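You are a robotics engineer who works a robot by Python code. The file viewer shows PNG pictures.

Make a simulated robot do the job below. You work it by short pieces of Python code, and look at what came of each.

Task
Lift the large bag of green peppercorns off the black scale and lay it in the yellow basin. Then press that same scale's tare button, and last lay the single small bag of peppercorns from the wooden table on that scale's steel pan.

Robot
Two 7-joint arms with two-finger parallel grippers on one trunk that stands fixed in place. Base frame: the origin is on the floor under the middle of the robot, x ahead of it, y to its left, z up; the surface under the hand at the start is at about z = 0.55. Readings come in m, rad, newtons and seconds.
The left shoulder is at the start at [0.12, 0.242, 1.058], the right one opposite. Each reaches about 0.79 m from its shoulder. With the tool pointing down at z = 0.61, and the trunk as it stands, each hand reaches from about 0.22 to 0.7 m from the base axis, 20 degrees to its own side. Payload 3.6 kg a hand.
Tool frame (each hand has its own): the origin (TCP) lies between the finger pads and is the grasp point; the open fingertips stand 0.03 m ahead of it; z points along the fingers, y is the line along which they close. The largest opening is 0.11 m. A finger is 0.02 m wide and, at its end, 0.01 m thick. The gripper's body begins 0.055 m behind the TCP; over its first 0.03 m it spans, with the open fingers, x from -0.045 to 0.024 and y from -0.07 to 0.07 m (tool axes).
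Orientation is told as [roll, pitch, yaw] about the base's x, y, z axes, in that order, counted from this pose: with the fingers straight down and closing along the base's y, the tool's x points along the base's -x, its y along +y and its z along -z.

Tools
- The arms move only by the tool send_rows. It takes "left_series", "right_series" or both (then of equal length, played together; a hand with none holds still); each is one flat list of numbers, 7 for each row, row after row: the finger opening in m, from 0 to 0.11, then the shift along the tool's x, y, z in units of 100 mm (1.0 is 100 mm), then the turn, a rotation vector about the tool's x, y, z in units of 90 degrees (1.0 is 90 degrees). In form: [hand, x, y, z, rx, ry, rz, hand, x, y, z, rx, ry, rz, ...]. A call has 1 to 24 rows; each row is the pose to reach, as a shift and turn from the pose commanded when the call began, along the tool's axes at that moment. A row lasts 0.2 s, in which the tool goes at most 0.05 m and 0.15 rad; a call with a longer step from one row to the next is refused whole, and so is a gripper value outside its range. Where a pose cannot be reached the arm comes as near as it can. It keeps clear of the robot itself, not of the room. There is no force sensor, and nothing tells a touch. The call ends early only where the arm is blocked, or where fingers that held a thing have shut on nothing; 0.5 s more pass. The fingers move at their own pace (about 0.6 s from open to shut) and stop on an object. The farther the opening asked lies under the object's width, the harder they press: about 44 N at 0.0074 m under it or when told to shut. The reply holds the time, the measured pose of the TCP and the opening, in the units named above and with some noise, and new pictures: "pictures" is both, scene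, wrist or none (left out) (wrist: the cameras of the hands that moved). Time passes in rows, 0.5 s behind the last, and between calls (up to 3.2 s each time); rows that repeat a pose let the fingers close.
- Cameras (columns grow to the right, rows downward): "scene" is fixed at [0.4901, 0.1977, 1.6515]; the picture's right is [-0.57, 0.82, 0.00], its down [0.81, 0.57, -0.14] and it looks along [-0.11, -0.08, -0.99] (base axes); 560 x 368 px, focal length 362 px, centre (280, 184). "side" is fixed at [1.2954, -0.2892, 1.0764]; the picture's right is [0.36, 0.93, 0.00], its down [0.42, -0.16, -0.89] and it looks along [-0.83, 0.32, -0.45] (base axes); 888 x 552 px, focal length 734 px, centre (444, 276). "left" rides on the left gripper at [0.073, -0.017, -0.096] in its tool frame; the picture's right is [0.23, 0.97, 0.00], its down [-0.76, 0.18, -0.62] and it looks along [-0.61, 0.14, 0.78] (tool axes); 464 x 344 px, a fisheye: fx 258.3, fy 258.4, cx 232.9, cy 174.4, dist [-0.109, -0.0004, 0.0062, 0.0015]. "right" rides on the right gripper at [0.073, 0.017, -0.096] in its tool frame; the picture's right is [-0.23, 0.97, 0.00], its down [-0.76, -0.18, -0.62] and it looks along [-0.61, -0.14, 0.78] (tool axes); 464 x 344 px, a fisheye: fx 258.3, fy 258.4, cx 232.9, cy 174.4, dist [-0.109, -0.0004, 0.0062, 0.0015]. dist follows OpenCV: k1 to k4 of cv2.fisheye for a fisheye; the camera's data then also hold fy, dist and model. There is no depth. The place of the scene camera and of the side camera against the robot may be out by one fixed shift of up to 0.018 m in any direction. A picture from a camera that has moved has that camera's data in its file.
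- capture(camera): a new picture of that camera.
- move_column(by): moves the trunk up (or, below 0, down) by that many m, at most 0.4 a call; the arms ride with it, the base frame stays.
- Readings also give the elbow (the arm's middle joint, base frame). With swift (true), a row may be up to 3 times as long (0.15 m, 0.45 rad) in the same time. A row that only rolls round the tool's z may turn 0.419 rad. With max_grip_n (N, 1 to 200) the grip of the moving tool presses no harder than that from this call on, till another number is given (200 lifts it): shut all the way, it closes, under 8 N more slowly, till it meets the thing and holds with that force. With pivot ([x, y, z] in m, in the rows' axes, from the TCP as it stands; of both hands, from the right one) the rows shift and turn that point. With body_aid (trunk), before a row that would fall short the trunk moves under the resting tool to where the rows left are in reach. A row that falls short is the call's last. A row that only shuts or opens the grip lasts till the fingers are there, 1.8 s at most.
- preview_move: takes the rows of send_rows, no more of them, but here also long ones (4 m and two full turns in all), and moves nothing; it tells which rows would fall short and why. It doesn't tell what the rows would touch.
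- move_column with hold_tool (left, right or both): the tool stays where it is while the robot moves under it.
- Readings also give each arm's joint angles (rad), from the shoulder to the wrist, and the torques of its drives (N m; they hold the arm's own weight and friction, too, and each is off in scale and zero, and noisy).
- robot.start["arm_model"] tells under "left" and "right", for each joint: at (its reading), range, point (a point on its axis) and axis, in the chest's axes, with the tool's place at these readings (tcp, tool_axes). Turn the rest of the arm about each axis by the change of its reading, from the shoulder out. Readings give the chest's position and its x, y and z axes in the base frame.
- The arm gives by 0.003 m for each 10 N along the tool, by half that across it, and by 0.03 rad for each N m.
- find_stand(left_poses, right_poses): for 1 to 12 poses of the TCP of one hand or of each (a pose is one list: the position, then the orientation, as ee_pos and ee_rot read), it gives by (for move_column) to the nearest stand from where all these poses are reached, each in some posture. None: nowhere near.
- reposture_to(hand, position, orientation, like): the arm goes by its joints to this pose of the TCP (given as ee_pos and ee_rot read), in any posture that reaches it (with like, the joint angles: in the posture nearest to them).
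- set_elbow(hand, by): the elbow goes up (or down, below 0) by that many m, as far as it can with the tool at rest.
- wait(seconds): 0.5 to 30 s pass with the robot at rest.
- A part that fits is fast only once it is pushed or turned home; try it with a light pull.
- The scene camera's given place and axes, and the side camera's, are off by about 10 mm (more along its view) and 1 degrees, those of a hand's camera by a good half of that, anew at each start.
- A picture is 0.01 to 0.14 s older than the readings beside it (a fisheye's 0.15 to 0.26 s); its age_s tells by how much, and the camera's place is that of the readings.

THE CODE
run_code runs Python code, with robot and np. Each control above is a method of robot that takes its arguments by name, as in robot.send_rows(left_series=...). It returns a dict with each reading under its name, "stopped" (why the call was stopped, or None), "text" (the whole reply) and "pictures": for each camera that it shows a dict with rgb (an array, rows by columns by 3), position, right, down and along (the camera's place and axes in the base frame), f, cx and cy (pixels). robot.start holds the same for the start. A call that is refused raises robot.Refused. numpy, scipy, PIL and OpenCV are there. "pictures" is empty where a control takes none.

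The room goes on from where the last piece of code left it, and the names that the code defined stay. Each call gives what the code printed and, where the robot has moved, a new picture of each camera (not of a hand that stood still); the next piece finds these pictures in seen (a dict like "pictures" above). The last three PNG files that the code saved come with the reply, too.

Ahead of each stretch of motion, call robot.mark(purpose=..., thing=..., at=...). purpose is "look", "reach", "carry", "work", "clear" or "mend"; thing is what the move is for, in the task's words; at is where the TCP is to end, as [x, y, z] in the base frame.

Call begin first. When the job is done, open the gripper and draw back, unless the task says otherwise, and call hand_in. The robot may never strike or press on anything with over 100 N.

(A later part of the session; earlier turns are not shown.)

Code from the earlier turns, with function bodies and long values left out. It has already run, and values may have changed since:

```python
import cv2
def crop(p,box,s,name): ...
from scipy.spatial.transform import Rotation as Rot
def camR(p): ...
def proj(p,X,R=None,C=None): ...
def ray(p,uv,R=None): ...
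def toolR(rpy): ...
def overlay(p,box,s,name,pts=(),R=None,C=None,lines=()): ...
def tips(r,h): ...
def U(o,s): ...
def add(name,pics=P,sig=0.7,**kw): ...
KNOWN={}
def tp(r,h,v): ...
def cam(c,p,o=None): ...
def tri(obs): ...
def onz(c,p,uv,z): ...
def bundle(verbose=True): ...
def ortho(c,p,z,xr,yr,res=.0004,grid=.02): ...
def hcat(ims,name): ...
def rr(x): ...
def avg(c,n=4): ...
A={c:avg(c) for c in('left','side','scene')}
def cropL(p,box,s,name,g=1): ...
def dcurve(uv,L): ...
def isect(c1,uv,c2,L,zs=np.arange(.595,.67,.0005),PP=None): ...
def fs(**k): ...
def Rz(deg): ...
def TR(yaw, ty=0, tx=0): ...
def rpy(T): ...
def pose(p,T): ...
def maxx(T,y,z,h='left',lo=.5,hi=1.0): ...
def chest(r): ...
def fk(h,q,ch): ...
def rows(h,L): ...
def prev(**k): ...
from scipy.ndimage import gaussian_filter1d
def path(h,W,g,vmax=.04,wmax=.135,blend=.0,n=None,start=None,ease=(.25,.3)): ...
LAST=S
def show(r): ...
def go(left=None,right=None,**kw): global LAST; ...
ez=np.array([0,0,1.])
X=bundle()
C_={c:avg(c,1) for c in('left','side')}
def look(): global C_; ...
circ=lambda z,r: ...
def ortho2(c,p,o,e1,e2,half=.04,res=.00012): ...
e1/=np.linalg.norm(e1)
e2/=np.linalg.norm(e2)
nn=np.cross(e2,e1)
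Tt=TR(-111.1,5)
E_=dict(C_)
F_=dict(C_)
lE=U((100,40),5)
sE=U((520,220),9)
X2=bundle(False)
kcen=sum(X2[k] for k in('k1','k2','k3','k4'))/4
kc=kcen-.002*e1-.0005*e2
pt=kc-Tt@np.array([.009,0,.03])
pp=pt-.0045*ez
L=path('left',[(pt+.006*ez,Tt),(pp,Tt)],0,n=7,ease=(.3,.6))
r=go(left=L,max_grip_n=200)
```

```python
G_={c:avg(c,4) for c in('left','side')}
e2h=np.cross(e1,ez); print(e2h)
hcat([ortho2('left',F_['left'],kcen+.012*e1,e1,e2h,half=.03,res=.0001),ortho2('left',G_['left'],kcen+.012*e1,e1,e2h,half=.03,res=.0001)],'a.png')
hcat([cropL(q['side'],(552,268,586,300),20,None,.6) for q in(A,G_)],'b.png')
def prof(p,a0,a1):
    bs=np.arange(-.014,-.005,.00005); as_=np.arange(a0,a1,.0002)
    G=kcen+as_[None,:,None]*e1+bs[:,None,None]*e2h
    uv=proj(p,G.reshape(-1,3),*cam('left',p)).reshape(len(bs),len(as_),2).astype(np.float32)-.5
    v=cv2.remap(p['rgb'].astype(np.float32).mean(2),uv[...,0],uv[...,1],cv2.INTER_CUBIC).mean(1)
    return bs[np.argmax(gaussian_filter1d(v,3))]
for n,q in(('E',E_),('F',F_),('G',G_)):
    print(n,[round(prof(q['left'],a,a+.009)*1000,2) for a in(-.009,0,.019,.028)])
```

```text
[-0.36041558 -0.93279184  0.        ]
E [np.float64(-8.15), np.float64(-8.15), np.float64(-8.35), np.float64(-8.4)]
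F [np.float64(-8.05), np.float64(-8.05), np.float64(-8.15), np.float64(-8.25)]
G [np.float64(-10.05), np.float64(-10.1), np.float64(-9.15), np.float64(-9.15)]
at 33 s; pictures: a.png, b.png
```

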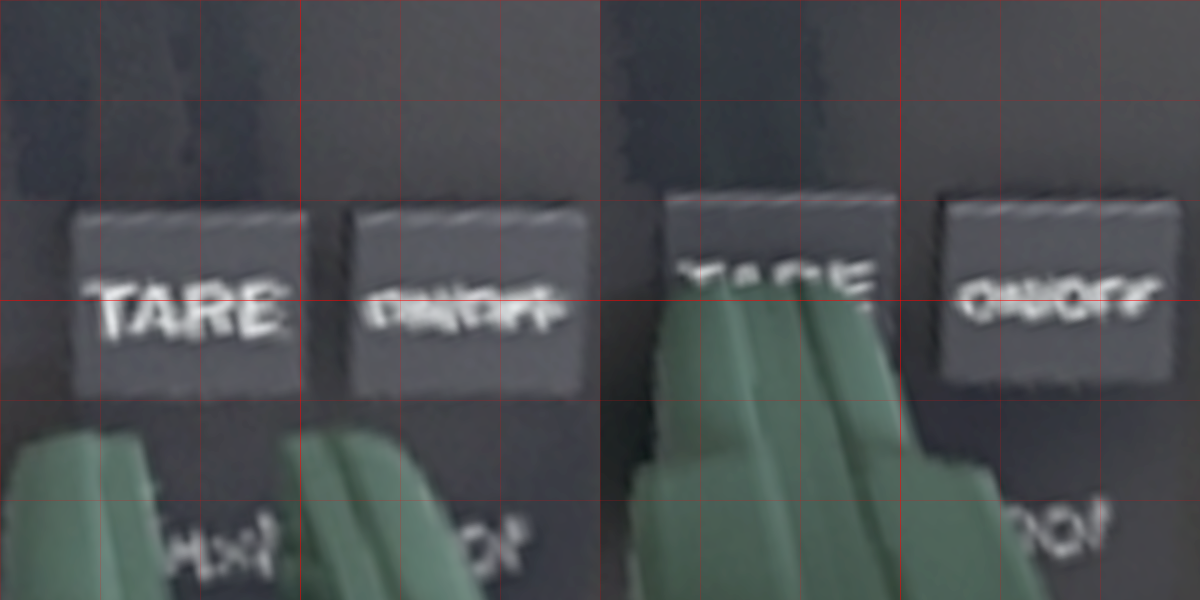

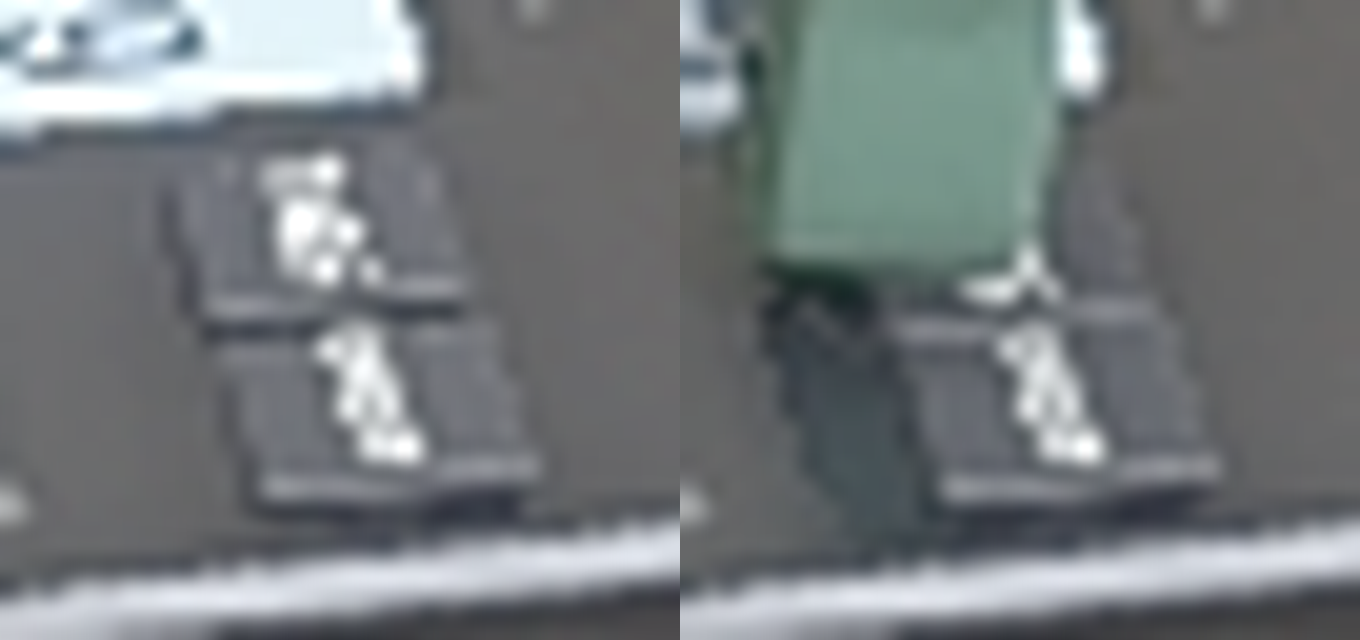

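```python
pp2=pp-.002*ez
robot.mark(purpose='work',thing="black scale's tare button",at=pp2.tolist())
r=go(left=[(pp2,Tt,0)])
H_={c:avg(c,3) for c in('left','side')}
print([round(prof(H_['left'],a,a+.009)*1000,2) for a in(-.009,0,.019,.028)])
hcat([cropL(q['side'],(552,268,586,300),14,None,.6) for q in(A,G_,H_)],'b.png')
```

```text
stopped None t 33.4 chest [0.1004, -0.0013, 1.0638] [0.9603, 0.0001, -0.2789]
left [0.435, 0.2357, 0.6115] [  -0.1   -4.8 -111. ] grip 0.0 err [-0.0012  0.0005  0.0047] elbow [0.2371, 0.4469, 0.8519] 
   q [0.719, 0.789, -0.951, 1.827, 1.407, -1.716, -0.59] tau [3.74, 5.17, 2.5, 1.6, -0.02, 0.05, 0.1]
right [0.6789, -0.2213, 0.8523] [0.  0.  0.1] grip 0.1098 err [-0.0011 -0.0013  0.0023] elbow [0.4165, -0.3379, 1.0275] 
   q [1.73, 0.414, -1.356, 0.962, 2.051, -2.011, 1.196] tau [18.37, -0.87, 3.26, 0.63, 0.03, -0.12, -0.15]
[np.float64(-9.95), np.float64(-10.05), np.float64(-9.05), np.float64(-9.1)]
at 33 s; pictures: scene, side, b.png
```

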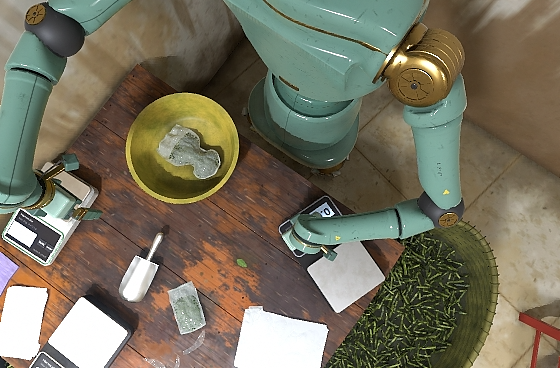

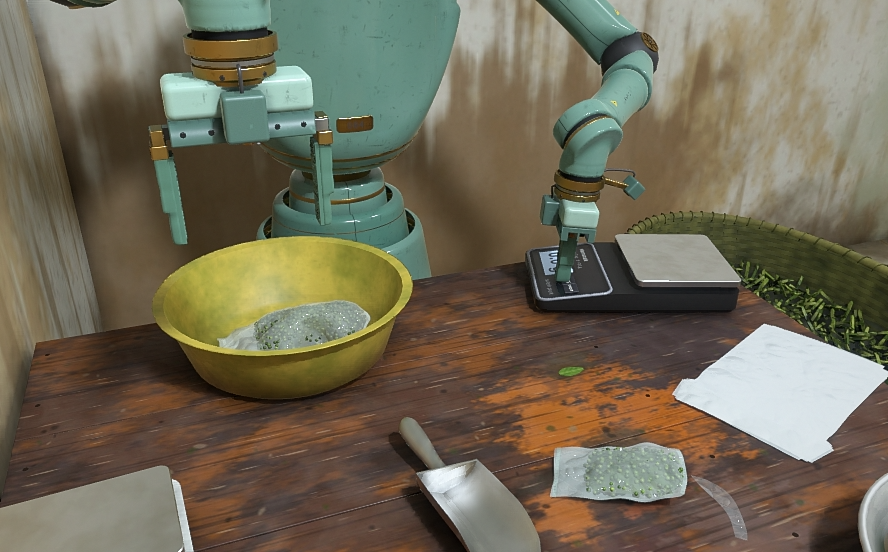

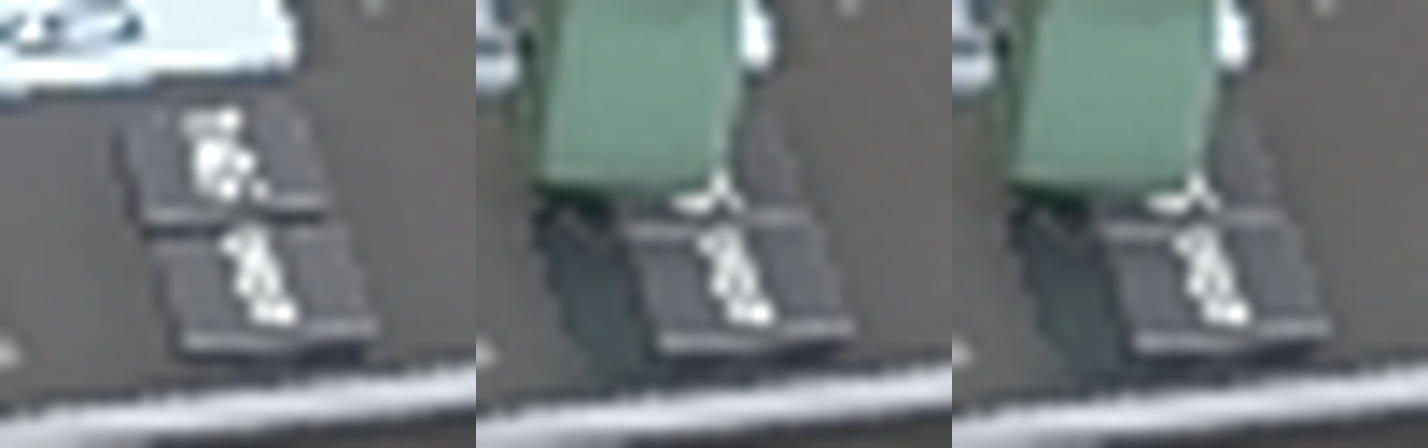

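```python
import re
for x in np.arange(.725,.78,.005):
    t=prev(left=[([.5,.242,.68],TR(-110),.1),([x,.242,.58],TR(-110),.1)]); m=re.search(r'moved by (\S+)',t); print(round(x,3),m.group(1) if m else None,end='; ')
I_={c:avg(c,2) for c in('right','side','scene')}
hcat([ortho('scene',I_['scene'],.56,(.70,.90),(0,.2),res=.0003),ortho('right',I_['right'],.56,(.70,.90),(0,.2),res=.0003)],'a.png')
cropL(I_['side'],(535,425,705,520),8,'b.png'); cropL(I_['scene'],(155,270,220,345),12,'c.png')
```

```text
0.725 -0.15; 0.73 -0.15; 0.735 -0.15; 0.74 -0.1; 0.745 -0.15; 0.75 -0.15; 0.755 -0.15; 0.76 -0.15; 0.765 -0.15; 0.77 -0.15; 0.775 -0.15; 0.78 -0.15;
at 33 s; pictures: scene, side, a.png, b.png, c.png
```

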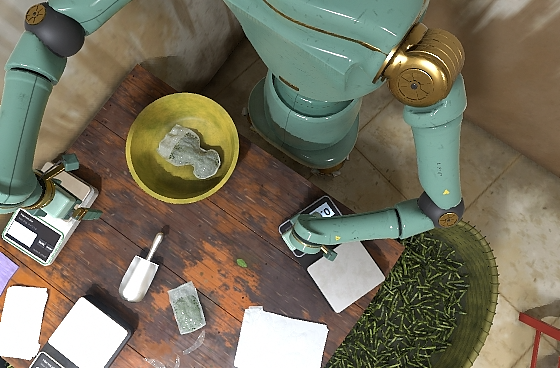

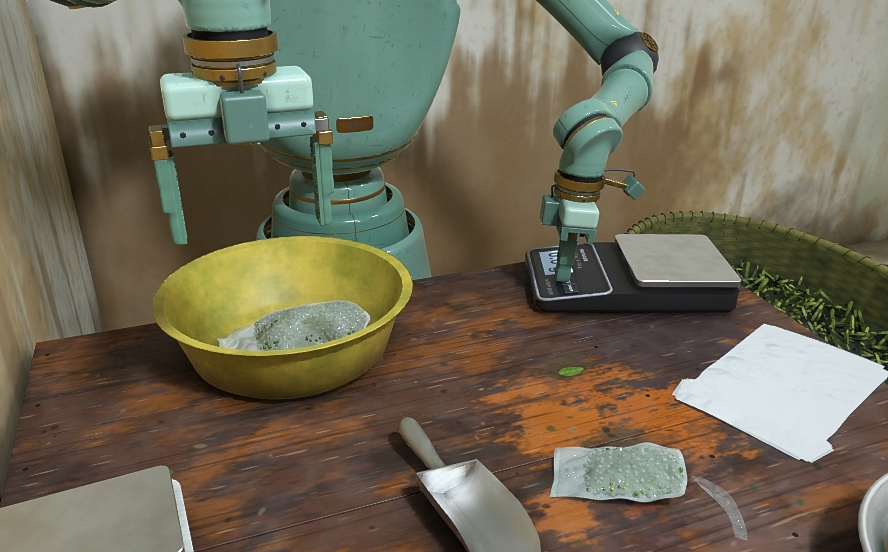

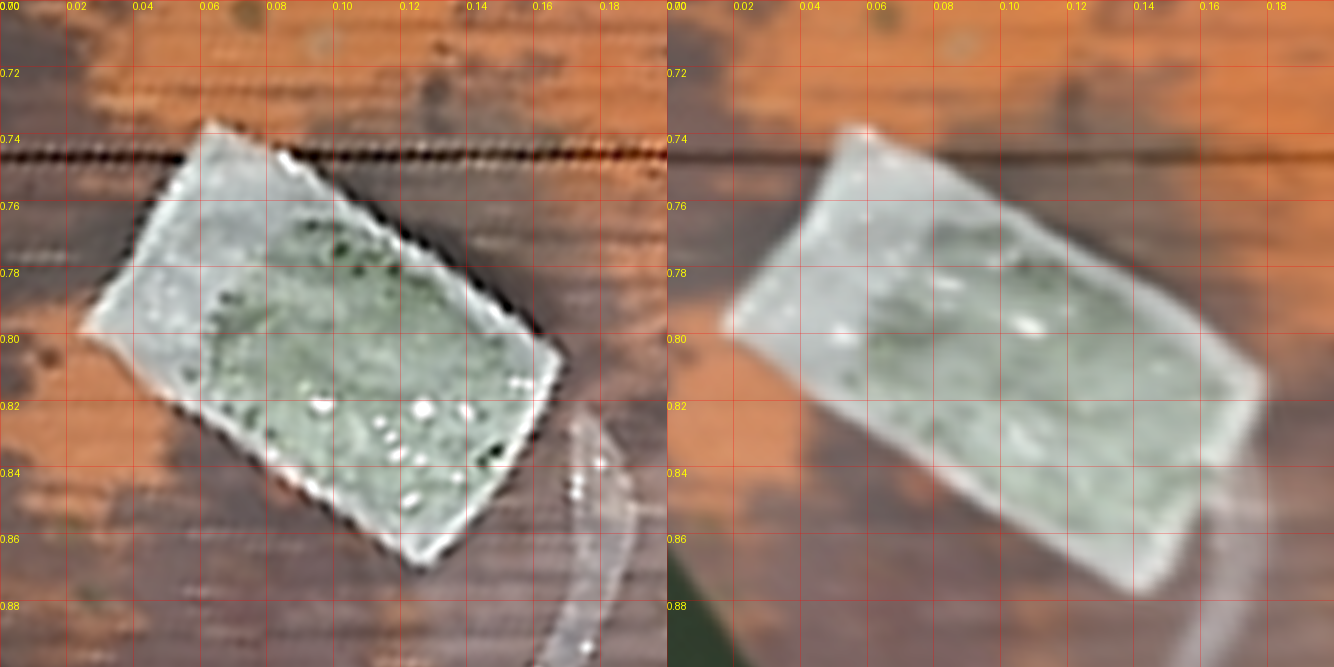

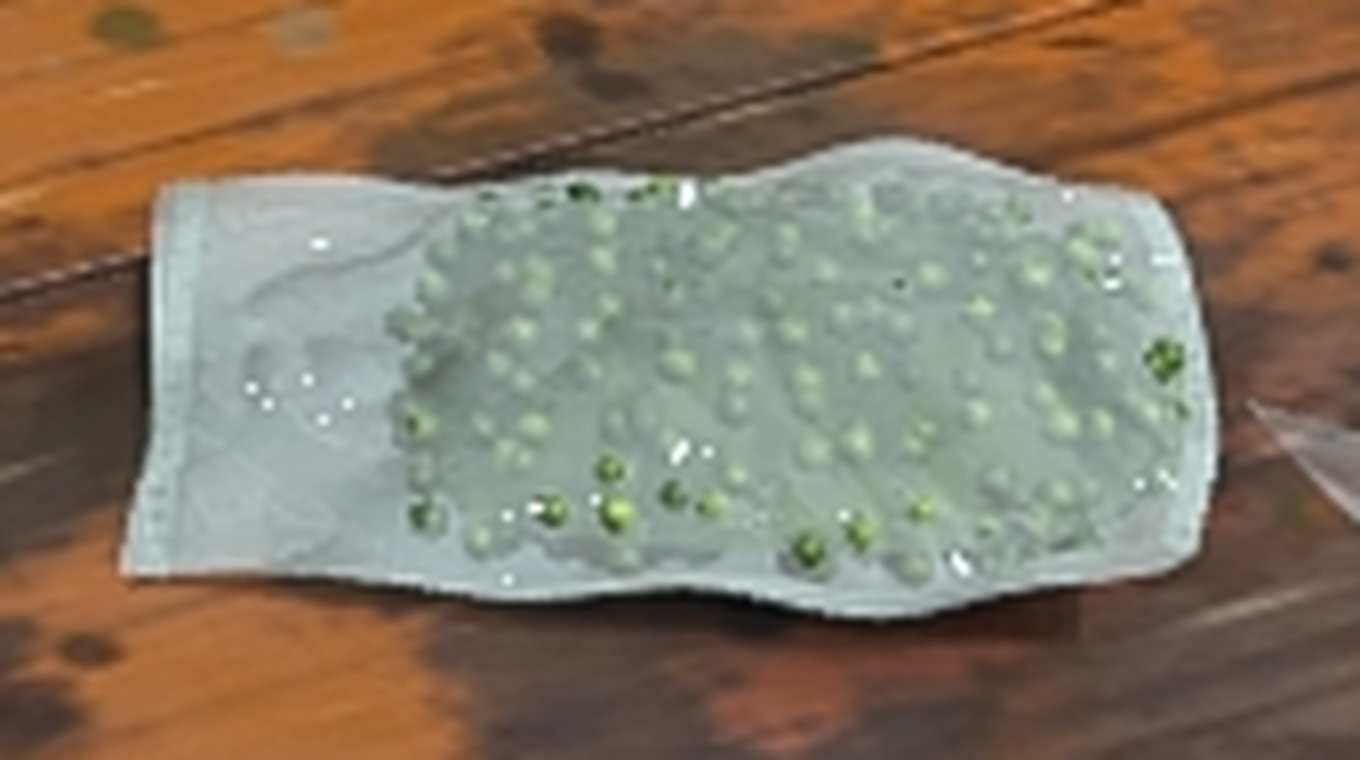

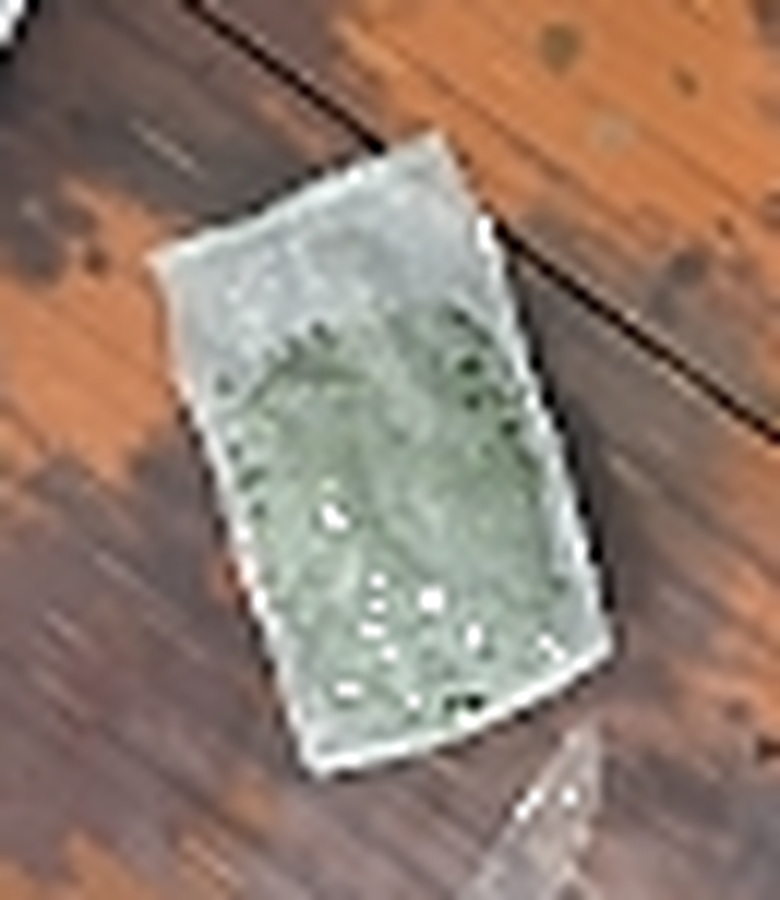

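```python
s8b=U((535,425),8); c12=U((155,270),12)
ba=np.array([.555,.832,0]); bp=np.array([.832,-.555,0])
for n,a,b in[('c1',(120,573),(152,258)),('c2',(160,183),(437,130)),('c3',(1160,198),(613,652)),('c4',(1198,553),(314,775)),('pep',(1165,358),(465,703)),('pep2',(425,513),(225,385)),('pep3',(583,190),(468,362)),('pep4',(610,467),(290,450))]:
    x=tri([('side',I_['side'],s8b(*a)),('scene',I_['scene'],c12(*b))]); print(n,x.round(4),(x@ba).round(3),(x@bp).round(3))
farb=[s8b(*p) for p in[(120,573),(330,577),(480,600),(580,598),(680,587),(780,602),(880,620),(1020,593),(1150,575),(1198,553)]]
nearb=[s8b(*p) for p in[(160,183),(330,174),(450,185),(580,170),(740,175),(890,137),(1040,180),(1160,198)]]
for p in[(178,380),(205,460),(232,545),(262,630),(290,710)]:
    x,d=isect('scene',c12(*p),'side',farb,np.arange(.545,.6,.0005),I_); print('far',x.round(4),(x@ba).round(3),(x@bp).round(3))
for p in[(492,230),(520,330),(548,420),(578,510),(600,590)]:
    x,d=isect('scene',c12(*p),'side',nearb,np.arange(.545,.6,.0005),I_); print('near',x.round(4),(x@ba).round(3),(x@bp).round(3))
for x in np.arange(.78,.82,.005):
    t=prev(left=[([.5,.242,.68],TR(-110),.1),([x,.242,.58],TR(-110),.1)]); m=re.search(r'moved by (\S+)',t); print(round(x,3),m.group(1) if m else None,end='; ')
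print()
tipc=np.array([.808,.100,.556])
for yaw,ty in[(-124,-20),(-124,-30),(-132,-20),(-132,-30),(-140,-15),(-140,-20),(-140,-30)]:
    T=TR(yaw,ty); w=tipc-.22*T[:,2]
    t=prev(left=[([.55,.18,.68],TR(-120),.1),(tipc-.03*T[:,2],T,.1)]); m=re.search(r'moved by (\S+)',t)
    print(yaw,ty,T[:,2].round(2),np.linalg.norm(w-[.2,.241,.88]).round(3),m.group(1) if m else None)
```

```text
c1 [0.8017 0.0222 0.5485] 0.463 0.655
c2 [0.7384 0.0608 0.5496] 0.46 0.581
c3 [0.805  0.1688 0.5676] 0.587 0.576
c4 [0.8652 0.1287 0.5725] 0.587 0.648
pep [0.8332 0.1478 0.5704] 0.585 0.611
pep2 [0.8129 0.0566 0.557 ] 0.498 0.645
pep3 [0.7738 0.1017 0.5641] 0.514 0.587
pep4 [0.8156 0.0795 0.5596] 0.519 0.634
far [0.8193 0.0465 0.5545] 0.493 0.656
far [0.8297 0.0631 0.5555] 0.513 0.655
far [0.8399 0.0807 0.56  ] 0.533 0.654
far [0.851  0.0982 0.56  ] 0.554 0.654
far [0.8592 0.1151 0.5665] 0.573 0.651
near [0.7491 0.0863 0.5515] 0.488 0.575
near [0.7623 0.1063 0.557 ] 0.512 0.575
near [0.774  0.1244 0.5605] 0.533 0.575
near [0.784  0.143  0.5685] 0.554 0.573
near [0.796  0.1579 0.5665] 0.573 0.575
0.78 -0.15; 0.785 None; 0.79 None; 0.795 None; 0.8 None; 0.805 None; 0.81 None; 0.815 None; 
-124 -20 [ 0.19  0.28 -0.94] 0.613 None
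-124 -30 [ 0.28  0.41 -0.87] 0.609 None
-132 -20 [ 0.23  0.25 -0.94] 0.603 None
-132 -30 [ 0.33  0.37 -0.87] 0.594 None
-140 -15 [ 0.2   0.17 -0.97] 0.602 None
-140 -20 [ 0.26  0.22 -0.94] 0.594 None
-140 -30 [ 0.38  0.32 -0.87] 0.58 -0.15
at 33 s; pictures: scene, side
```

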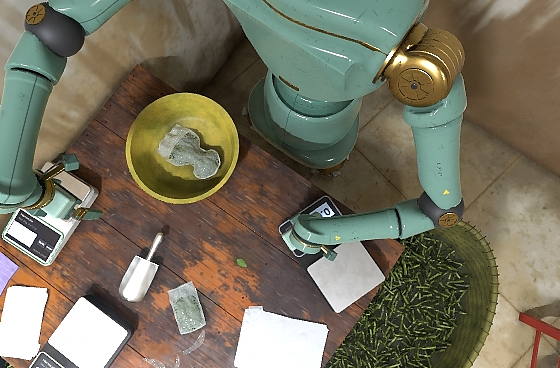

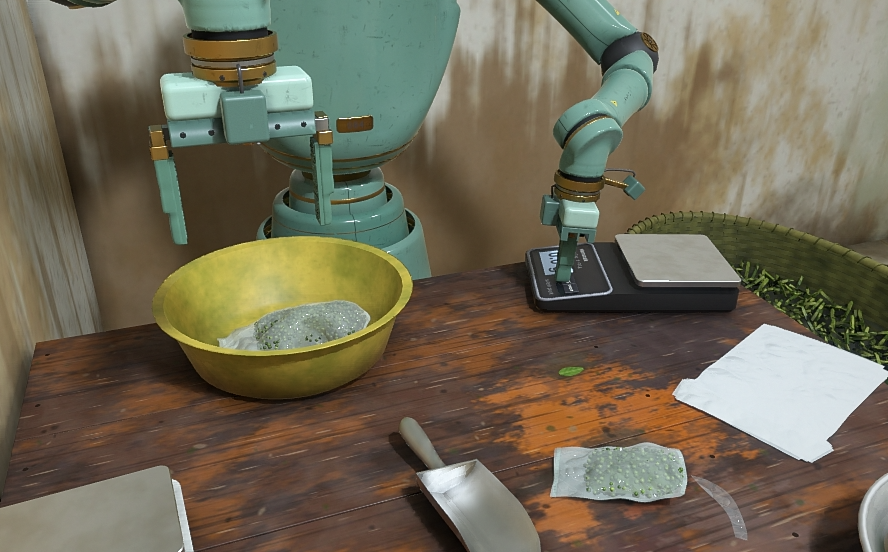

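```python
badge=tri([('side',I_['side'],(355,125)),('scene',I_['scene'],(289,84))]); c0,Rc0=chest(LAST); bl=Rc0.T@(badge-c0); print(badge,bl)
for pitch,cx in((28,.175),(32,.195)):
    Rc=Rot.from_euler('y',pitch,degrees=True).as_matrix(); print(np.array([cx,0,.887])+Rc@bl)
Ts=TR(-136,-22)
pm=np.array([.63,.135,.69]); Tm=TR(-127,-12)
L0=path('left',[(pt+.04*ez,Tt),(pm,Tm)],(0,.105,.4,.9),blend=.06,vmax=.04,ease=(.35,.3))
print(len(L0),prev(left=L0)); print(np.round([list(l[0])+[l[2]] for l in L0],3))
```

```text
[ 0.16518721 -0.00249687  0.76717999] [ 0.14494236 -0.00131552 -0.26677457]
[ 0.17773344 -0.00131552  0.58340572]
[ 0.17654911 -0.00131552  0.58395459]
10 every row is in reach
[[0.436 0.235 0.612 0.   ]
 [0.437 0.235 0.629 0.   ]
 [0.444 0.231 0.65  0.   ]
 [0.474 0.216 0.66  0.   ]
 [0.508 0.198 0.667 0.021]
 [0.543 0.18  0.674 0.042]
 [0.578 0.162 0.68  0.063]
 [0.607 0.147 0.686 0.084]
 [0.624 0.138 0.689 0.105]
 [0.63  0.135 0.69  0.105]]
at 33 s; pictures: scene, side
```

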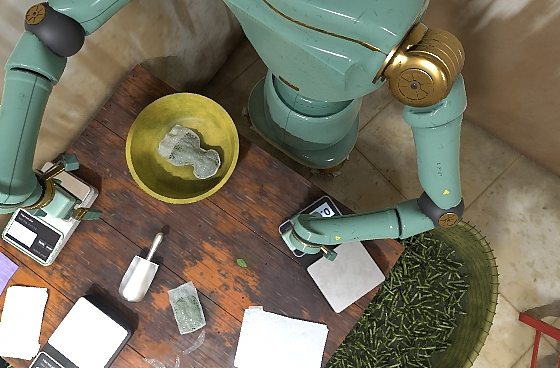

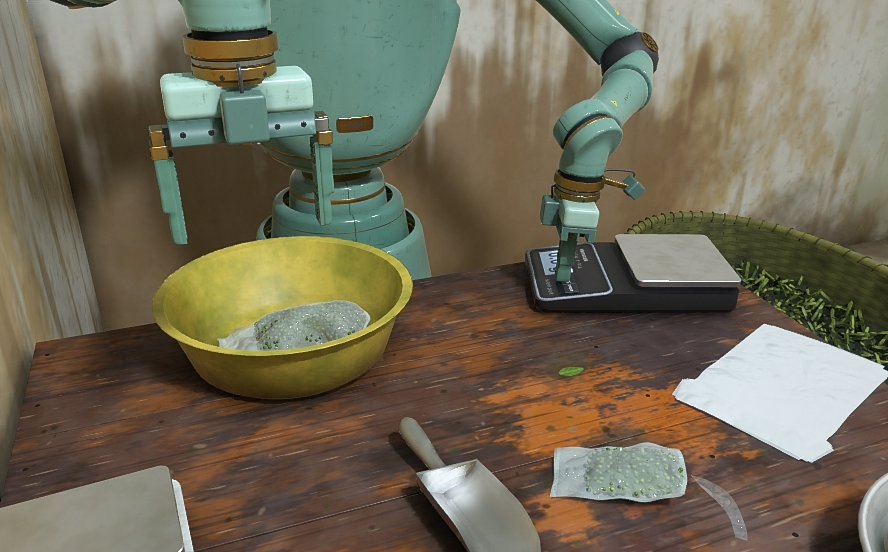

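```python
tipc=.538*ba+.615*bp+.557*ez; ps=tipc-.03*Ts[:,2]
robot.mark(purpose='reach',thing='small bag of peppercorns',at=ps.tolist())
r=go(left=L0,pictures='none')
if not r['stopped']:
    dn=r['trunk travel left (down, up)'][0]; print(dn)
    r=robot.move_column(by=float(dn)+.002,hold_tool='both'); LAST=r; print(r['text']); show(r)
look(); cropL(C_['scene'],(260,180,400,320),7,'a.png')
```

```text
stopped None t 35.9 chest [0.101, -0.0008, 1.0628] [0.96, 0.0, -0.28]
left [0.6309, 0.1349, 0.6901] [  -0.4   11.9 -127. ] grip 0.105 err [ 0.0009 -0.0001  0.0001] elbow [0.3844, 0.2825, 0.8922] 
   q [1.25, 0.22, -1.091, 1.126, 1.342, -1.96, -0.82] tau [14.48, 0.66, 5.95, 3.91, -0.18, -0.11, 0.08]
right [0.6796, -0.221, 0.852] [0.  0.  0.1] grip 0.1098 err [-0.0004 -0.001   0.002 ] elbow [0.4165, -0.3379, 1.0275] 
   q [1.731, 0.414, -1.356, 0.962, 2.051, -2.011, 1.197] tau [18.43, -0.36, 3.38, 0.96, 0.09, -0.22, -0.25]
-0.177
time: 39.1
left_ee_pos: [0.6309, 0.1341, 0.691]
left_ee_rot: [0.001, 0.21, -2.217]
left_grip_width: 0.105
left_joint angles: [1.82, 0.461, -1.203, 1.763, 2.187, -2.552, -0.03]
left_joint torques: [13.45, 0.45, 8.0, 1.41, -0.14, -0.2, 0.02]
left_elbow: [0.4858, 0.3591, 0.8026]
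right_ee_pos: [0.6788, -0.2201, 0.8518]
right_ee_rot: [0.0, -0.002, 0.001]
right_grip_width: 0.1098
right_joint angles: [2.363, 0.604, -1.438, 1.36, 2.635, -2.405, 1.707]
right_joint torques: [15.3, -1.51, 3.86, -1.46, -0.03, 0.02, -0.25]
right_elbow: [0.466, -0.395, 0.9475]
trunk travel left (down, up): [-0.002, 0.762]
chest position: [0.1851, -0.001, 0.8894]
chest axes: [[0.8575, 0.0, -0.5145], [0.0, 1.0, 0.0], [0.5145, 0.0, 0.8575]]
stopped None t 39.1 chest [0.1851, -0.001, 0.8894] [0.8575, 0.0, -0.5145]
left [0.6309, 0.1341, 0.691] [   0.1   12.  -127. ] grip 0.105 err [ 0.0009 -0.0009  0.001 ] elbow [0.4858, 0.3591, 0.8026] 
   q [1.82, 0.461, -1.203, 1.763, 2.187, -2.552, -0.03] tau [13.45, 0.45, 8.0, 1.41, -0.14, -0.2, 0.02]
right [0.6788, -0.2201, 0.8518] [ 0.  -0.1  0.1] grip 0.1098 err [-0.0012 -0.0001  0.0018] elbow [0.466, -0.395, 0.9475] 
   q [2.363, 0.604, -1.438, 1.36, 2.635, -2.405, 1.707] tau [15.3, -1.51, 3.86, -1.46, -0.03, 0.02, -0.25]
at 39 s; pictures: scene, left, side, a.png
```

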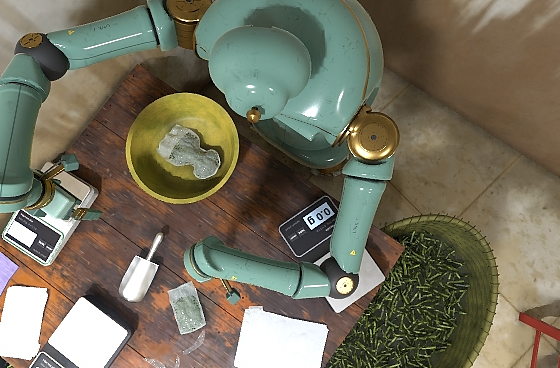

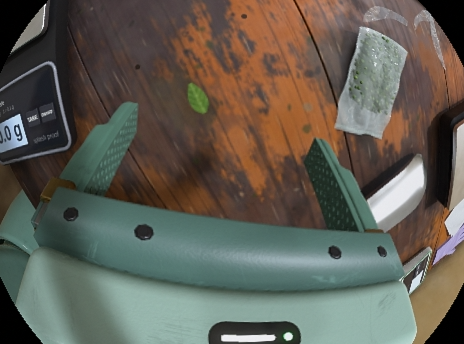

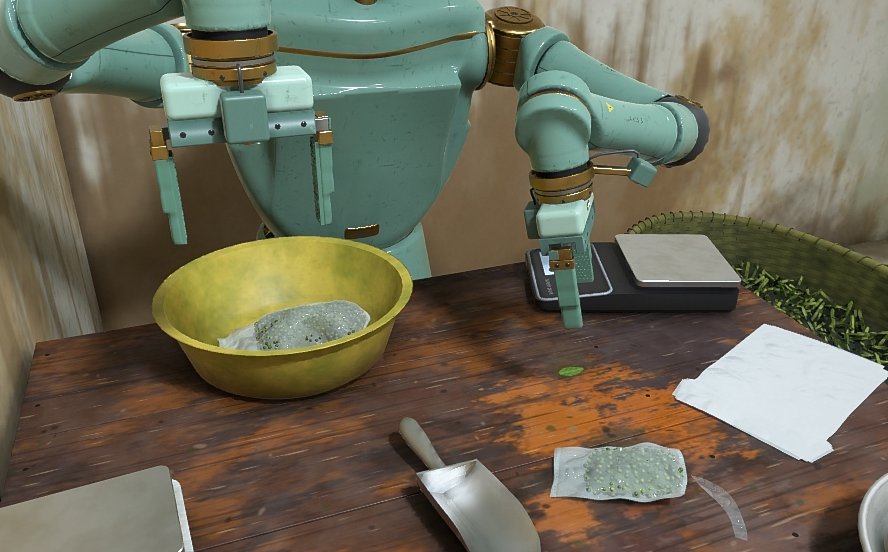

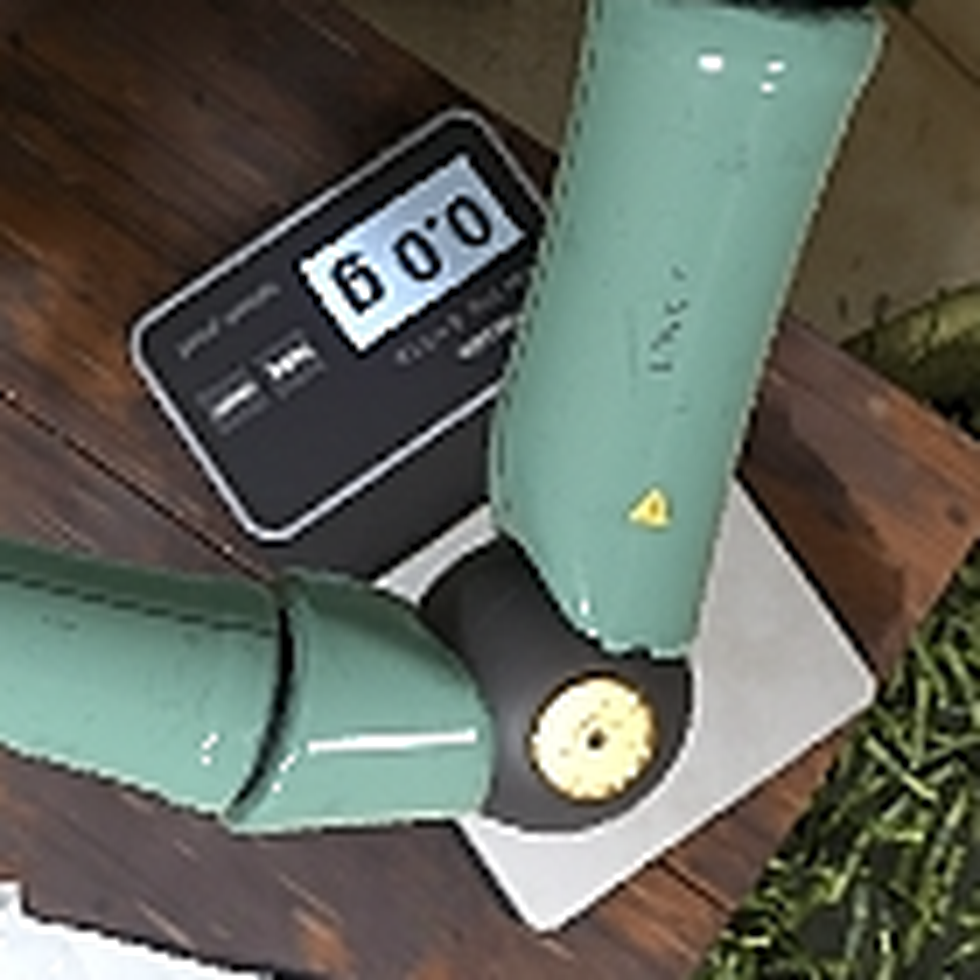

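```python
J_=dict(C_)
sh=fk('left',LAST['left_joint angles'],chest(LAST))[2][1]; print(sh)
panc=(X2['pan1']+X2['pan3'])/2; print(panc,[X2[k].round(4) for k in('pan1','pan2','pan3')])
tipc=.539*ba+.615*bp+.5555*ez
for yaw,ty in[(-126,-20),(-130,-20),(-133,-20),(-133,-25),(-136,-20),(-136,-24),(-140,-20)]:
    T=TR(yaw,ty); w=tipc-.22*T[:,2]; p=tipc-.03*T[:,2]
    print(yaw,ty,np.linalg.norm(w-sh).round(3),prev(left=[(p-.06*T[:,2],T,.1),(p,T,.1),(p+[-.02,0,.1],T,.1)]))
for yaw in(-136,-123,-111,-90):
    T=TR(yaw,-22); p=panc+.007*ez-.03*T[:,2]
    print(yaw,np.linalg.norm(p-.19*T[:,2]-sh).round(3),prev(left=[(ps,Ts,.1),(ps+[-.02,0,.1],Ts,.1),(p+.06*ez,T,.1),(p,T,.1),(p+.12*ez,T,.1)]))
hcat([ortho('scene',J_['scene'],.56,(.70,.90),(0,.2),res=.0003),ortho('left',J_['left'],.56,(.70,.90),(0,.2),res=.0003)],'a.png')
```

```text
[0.20176668 0.2405     0.87964167]
[0.4631013  0.40485206 0.60272165] [array([0.5141, 0.3092, 0.6021]), array([0.5663, 0.4426, 0.6039]), array([0.4122, 0.5005, 0.6033])]
-126 -20 0.609 left hand would fall short: row 2 (row 2: the arm is stretched; short by 0.021 m and 0.0 rad; another posture of the arm reaches the last pose; with body_aid the robot looks for a place from which the rows are in reach)
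-130 -20 0.604 every row is in reach
-133 -20 0.6 every row is in reach
-133 -25 0.595 every row is in reach
-136 -20 0.597 every row is in reach
-136 -24 0.592 every row is in reach
-140 -20 0.592 every row is in reach
-136 0.238 left hand would fall short: row 3, 4, 5 (row 3: joint 4 at its end (1 is at the shoulder); short by 0.036 m and 0.0 rad; the last pose is in reach with the trunk moved by 0.05 m; with body_aid the robot looks for a place from which the rows are in reach)
-123 0.245 left hand would fall short: row 3, 4, 5 (row 3: joint 4 at its end (1 is at the shoulder); short by 0.014 m and 0.0 rad; another posture of the arm reaches the last pose; with body_aid the robot looks for a place from which the rows are in reach)
-111 0.256 every row is in reach
-90 0.282 every row is in reach
at 39 s; pictures: scene, side, a.png
```

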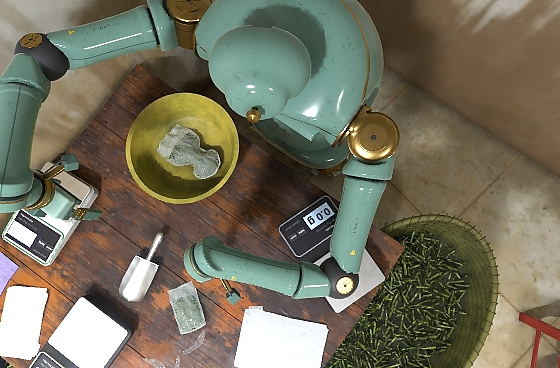

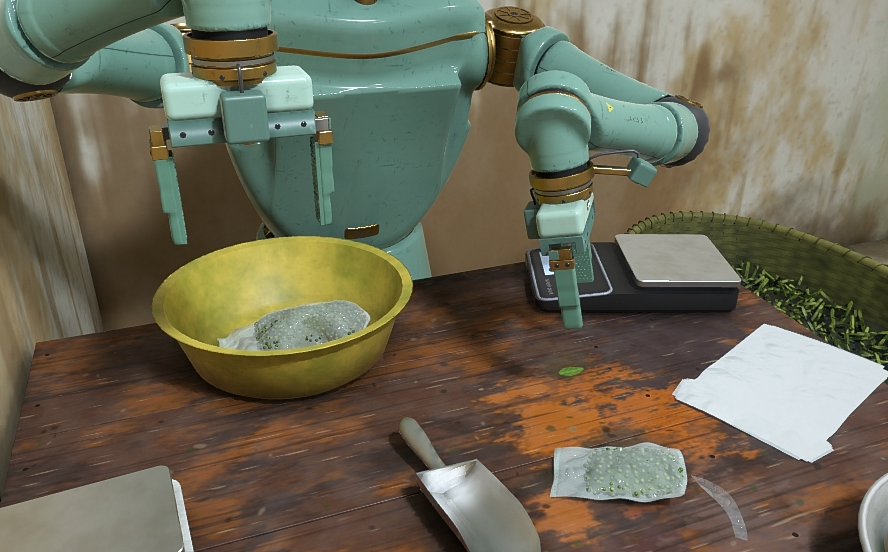

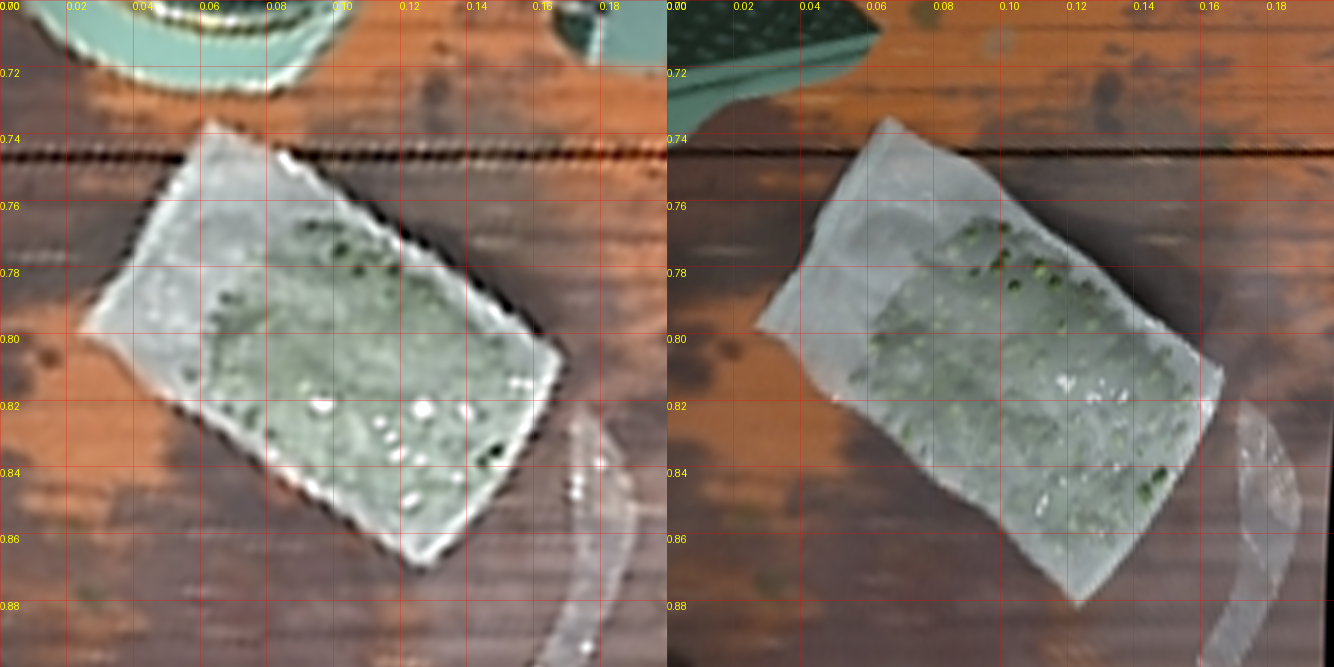

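```python
Ts=TR(-135,-22); tipc=.541*ba+.615*bp+.556*ez; ps=tipc-.03*Ts[:,2]
print(np.linalg.norm(tipc-.22*Ts[:,2]-sh))
L=path('left',[(ps-.062*Ts[:,2],Ts),(ps,Ts)],.105,blend=.07,vmax=.032,ease=(.25,.5))
t=prev(left=L); print(len(L),t); print(np.round([[ (l[0]+.03*l[1][:,2])@v for v in(ba,bp,ez)] for l in L],3))
if t.startswith('every'):
    robot.mark(purpose='reach',thing='small bag of peppercorns',at=ps.tolist())
    r=go(left=L)
    look(); cropL(C_['left'],(60,0,400,240),3.5,'a.png'); cropL(C_['side'],(515,380,725,530),6,'b.png')
```

```text
0.5958191051349517
12 every row is in reach
[[0.47  0.454 0.659]
 [0.474 0.469 0.655]
 [0.482 0.493 0.648]
 [0.491 0.522 0.639]
 [0.5   0.552 0.631]
 [0.509 0.581 0.622]
 [0.518 0.603 0.611]
 [0.526 0.611 0.594]
 [0.533 0.613 0.578]
 [0.537 0.614 0.566]
 [0.54  0.615 0.558]
 [0.541 0.615 0.556]]
stopped None t 42.0 chest [0.1854, -0.0011, 0.8892] [0.8573, 0.0001, -0.5149]
left [0.8049, 0.1005, 0.5822] [  -0.1   21.9 -135.2] grip 0.105 err [ 0.0009 -0.0003 -0.0016] elbow [0.4997, 0.1833, 0.7948] 
   q [1.805, -0.105, -1.189, 0.499, 1.204, -1.698, -1.232] tau [16.96, 0.12, 3.21, 3.36, -0.33, -0.11, 0.07]
right [0.6784, -0.2204, 0.8518] [0.  0.  0.1] grip 0.1098 err [-0.0016 -0.0004  0.0018] elbow [0.4666, -0.3953, 0.9501] 
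   q [2.361, 0.604, -1.438, 1.36, 2.634, -2.403, 1.705] tau [15.82, -1.79, 4.23, -1.21, 0.06, -0.18, -0.26]
at 42 s; pictures: scene, left, side, a.png, b.png
```

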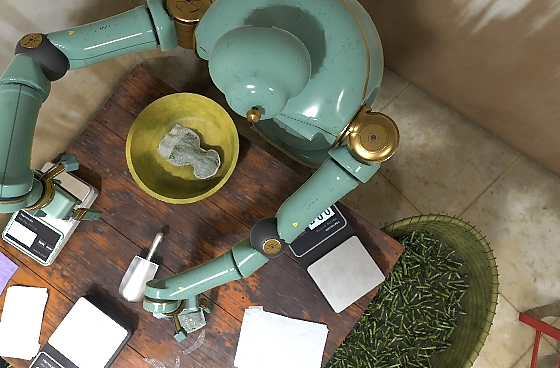

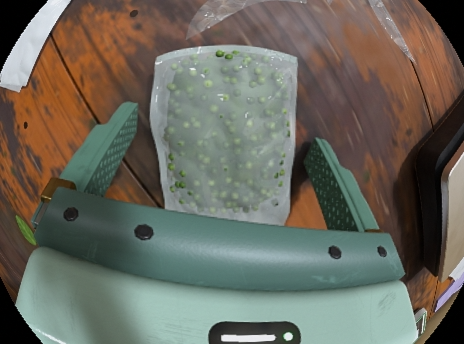

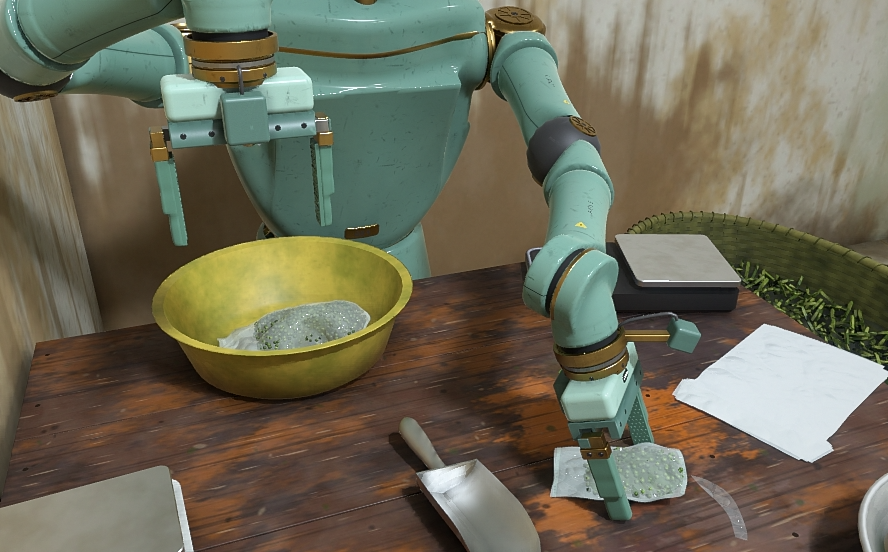

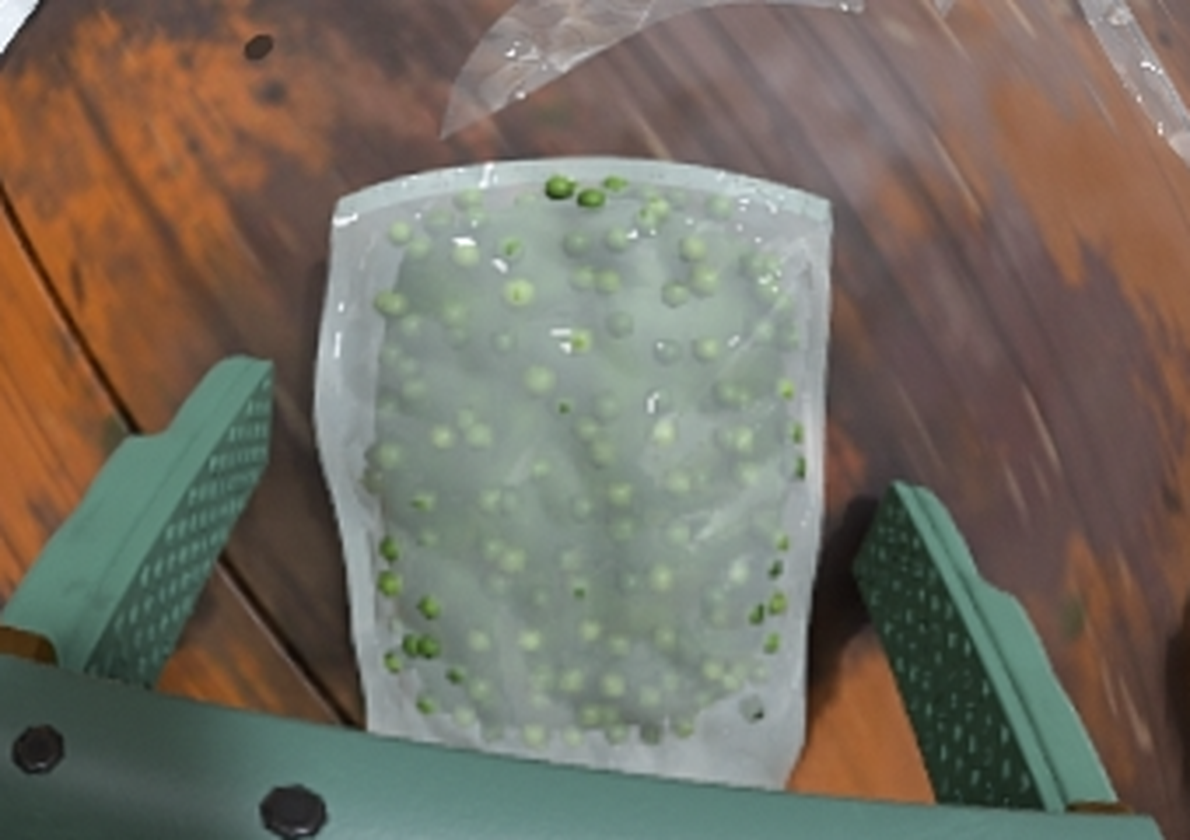

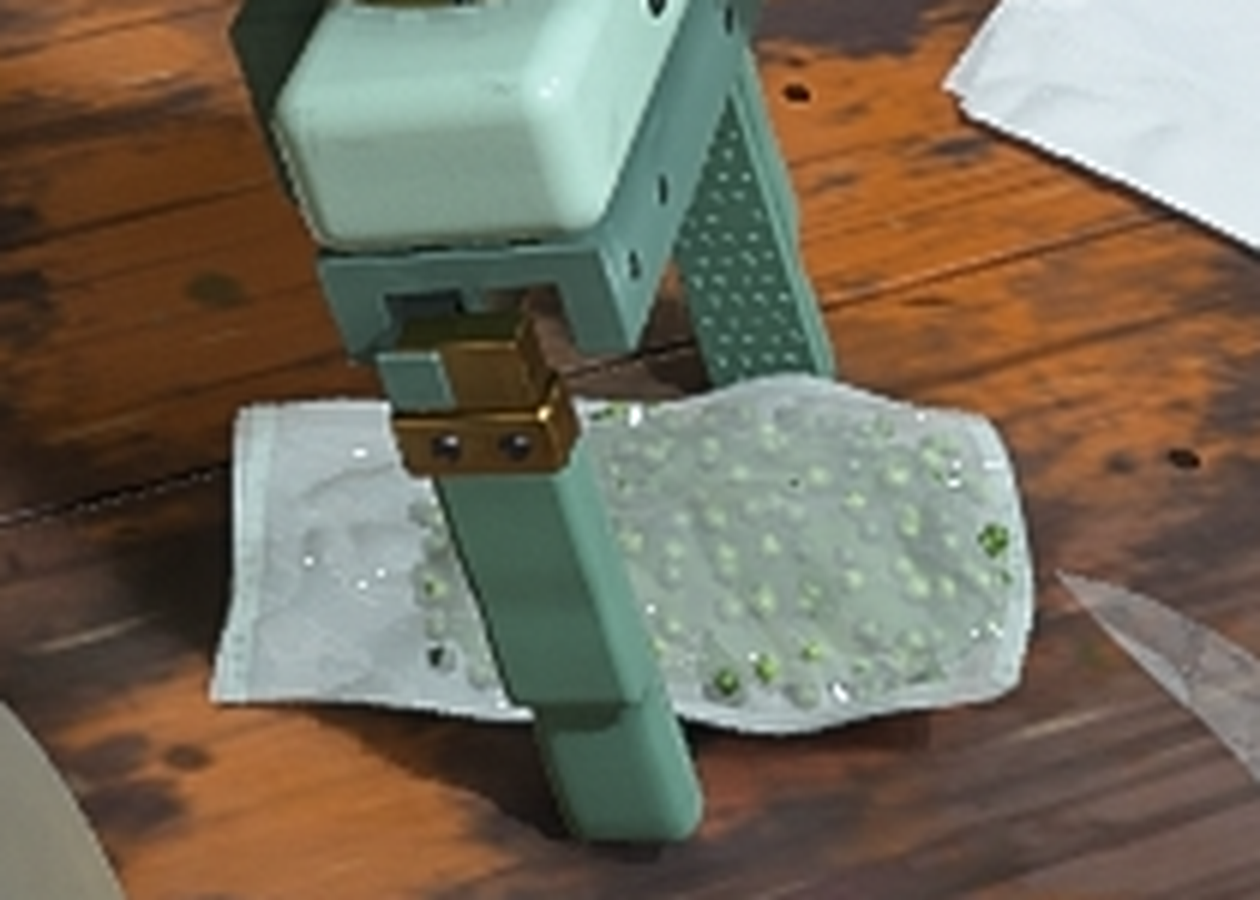

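```python
GS=.028
r=go(left=[(ps,Ts,GS)],max_grip_n=18)
look(); cropL(C_['left'],(60,0,400,240),3.5,'a.png'); cropL(C_['side'],(515,380,725,530),6,'b.png')
```

```text
stopped None t 46.4 chest [0.1854, -0.0009, 0.8892] [0.8572, -0.0001, -0.515]
left [0.8069, 0.1017, 0.5831] [   0.2   22.  -135.1] grip 0.0281 err [ 0.0029  0.0009 -0.0007] elbow [0.4982, 0.1869, 0.7965] 
   q [1.801, -0.099, -1.183, 0.51, 1.201, -1.7, -1.229] tau [16.59, -0.48, 3.71, 3.04, -0.23, -0.12, 0.02]
right [0.6784, -0.2202, 0.8518] [0.  0.  0.1] grip 0.1098 err [-0.0016 -0.0002  0.0018] elbow [0.4666, -0.3953, 0.9501] 
   q [2.361, 0.604, -1.438, 1.36, 2.634, -2.403, 1.705] tau [16.04, -1.13, 3.84, -0.85, 0.06, -0.16, -0.24]
at 47 s; pictures: scene, left, side, a.png, b.png
```

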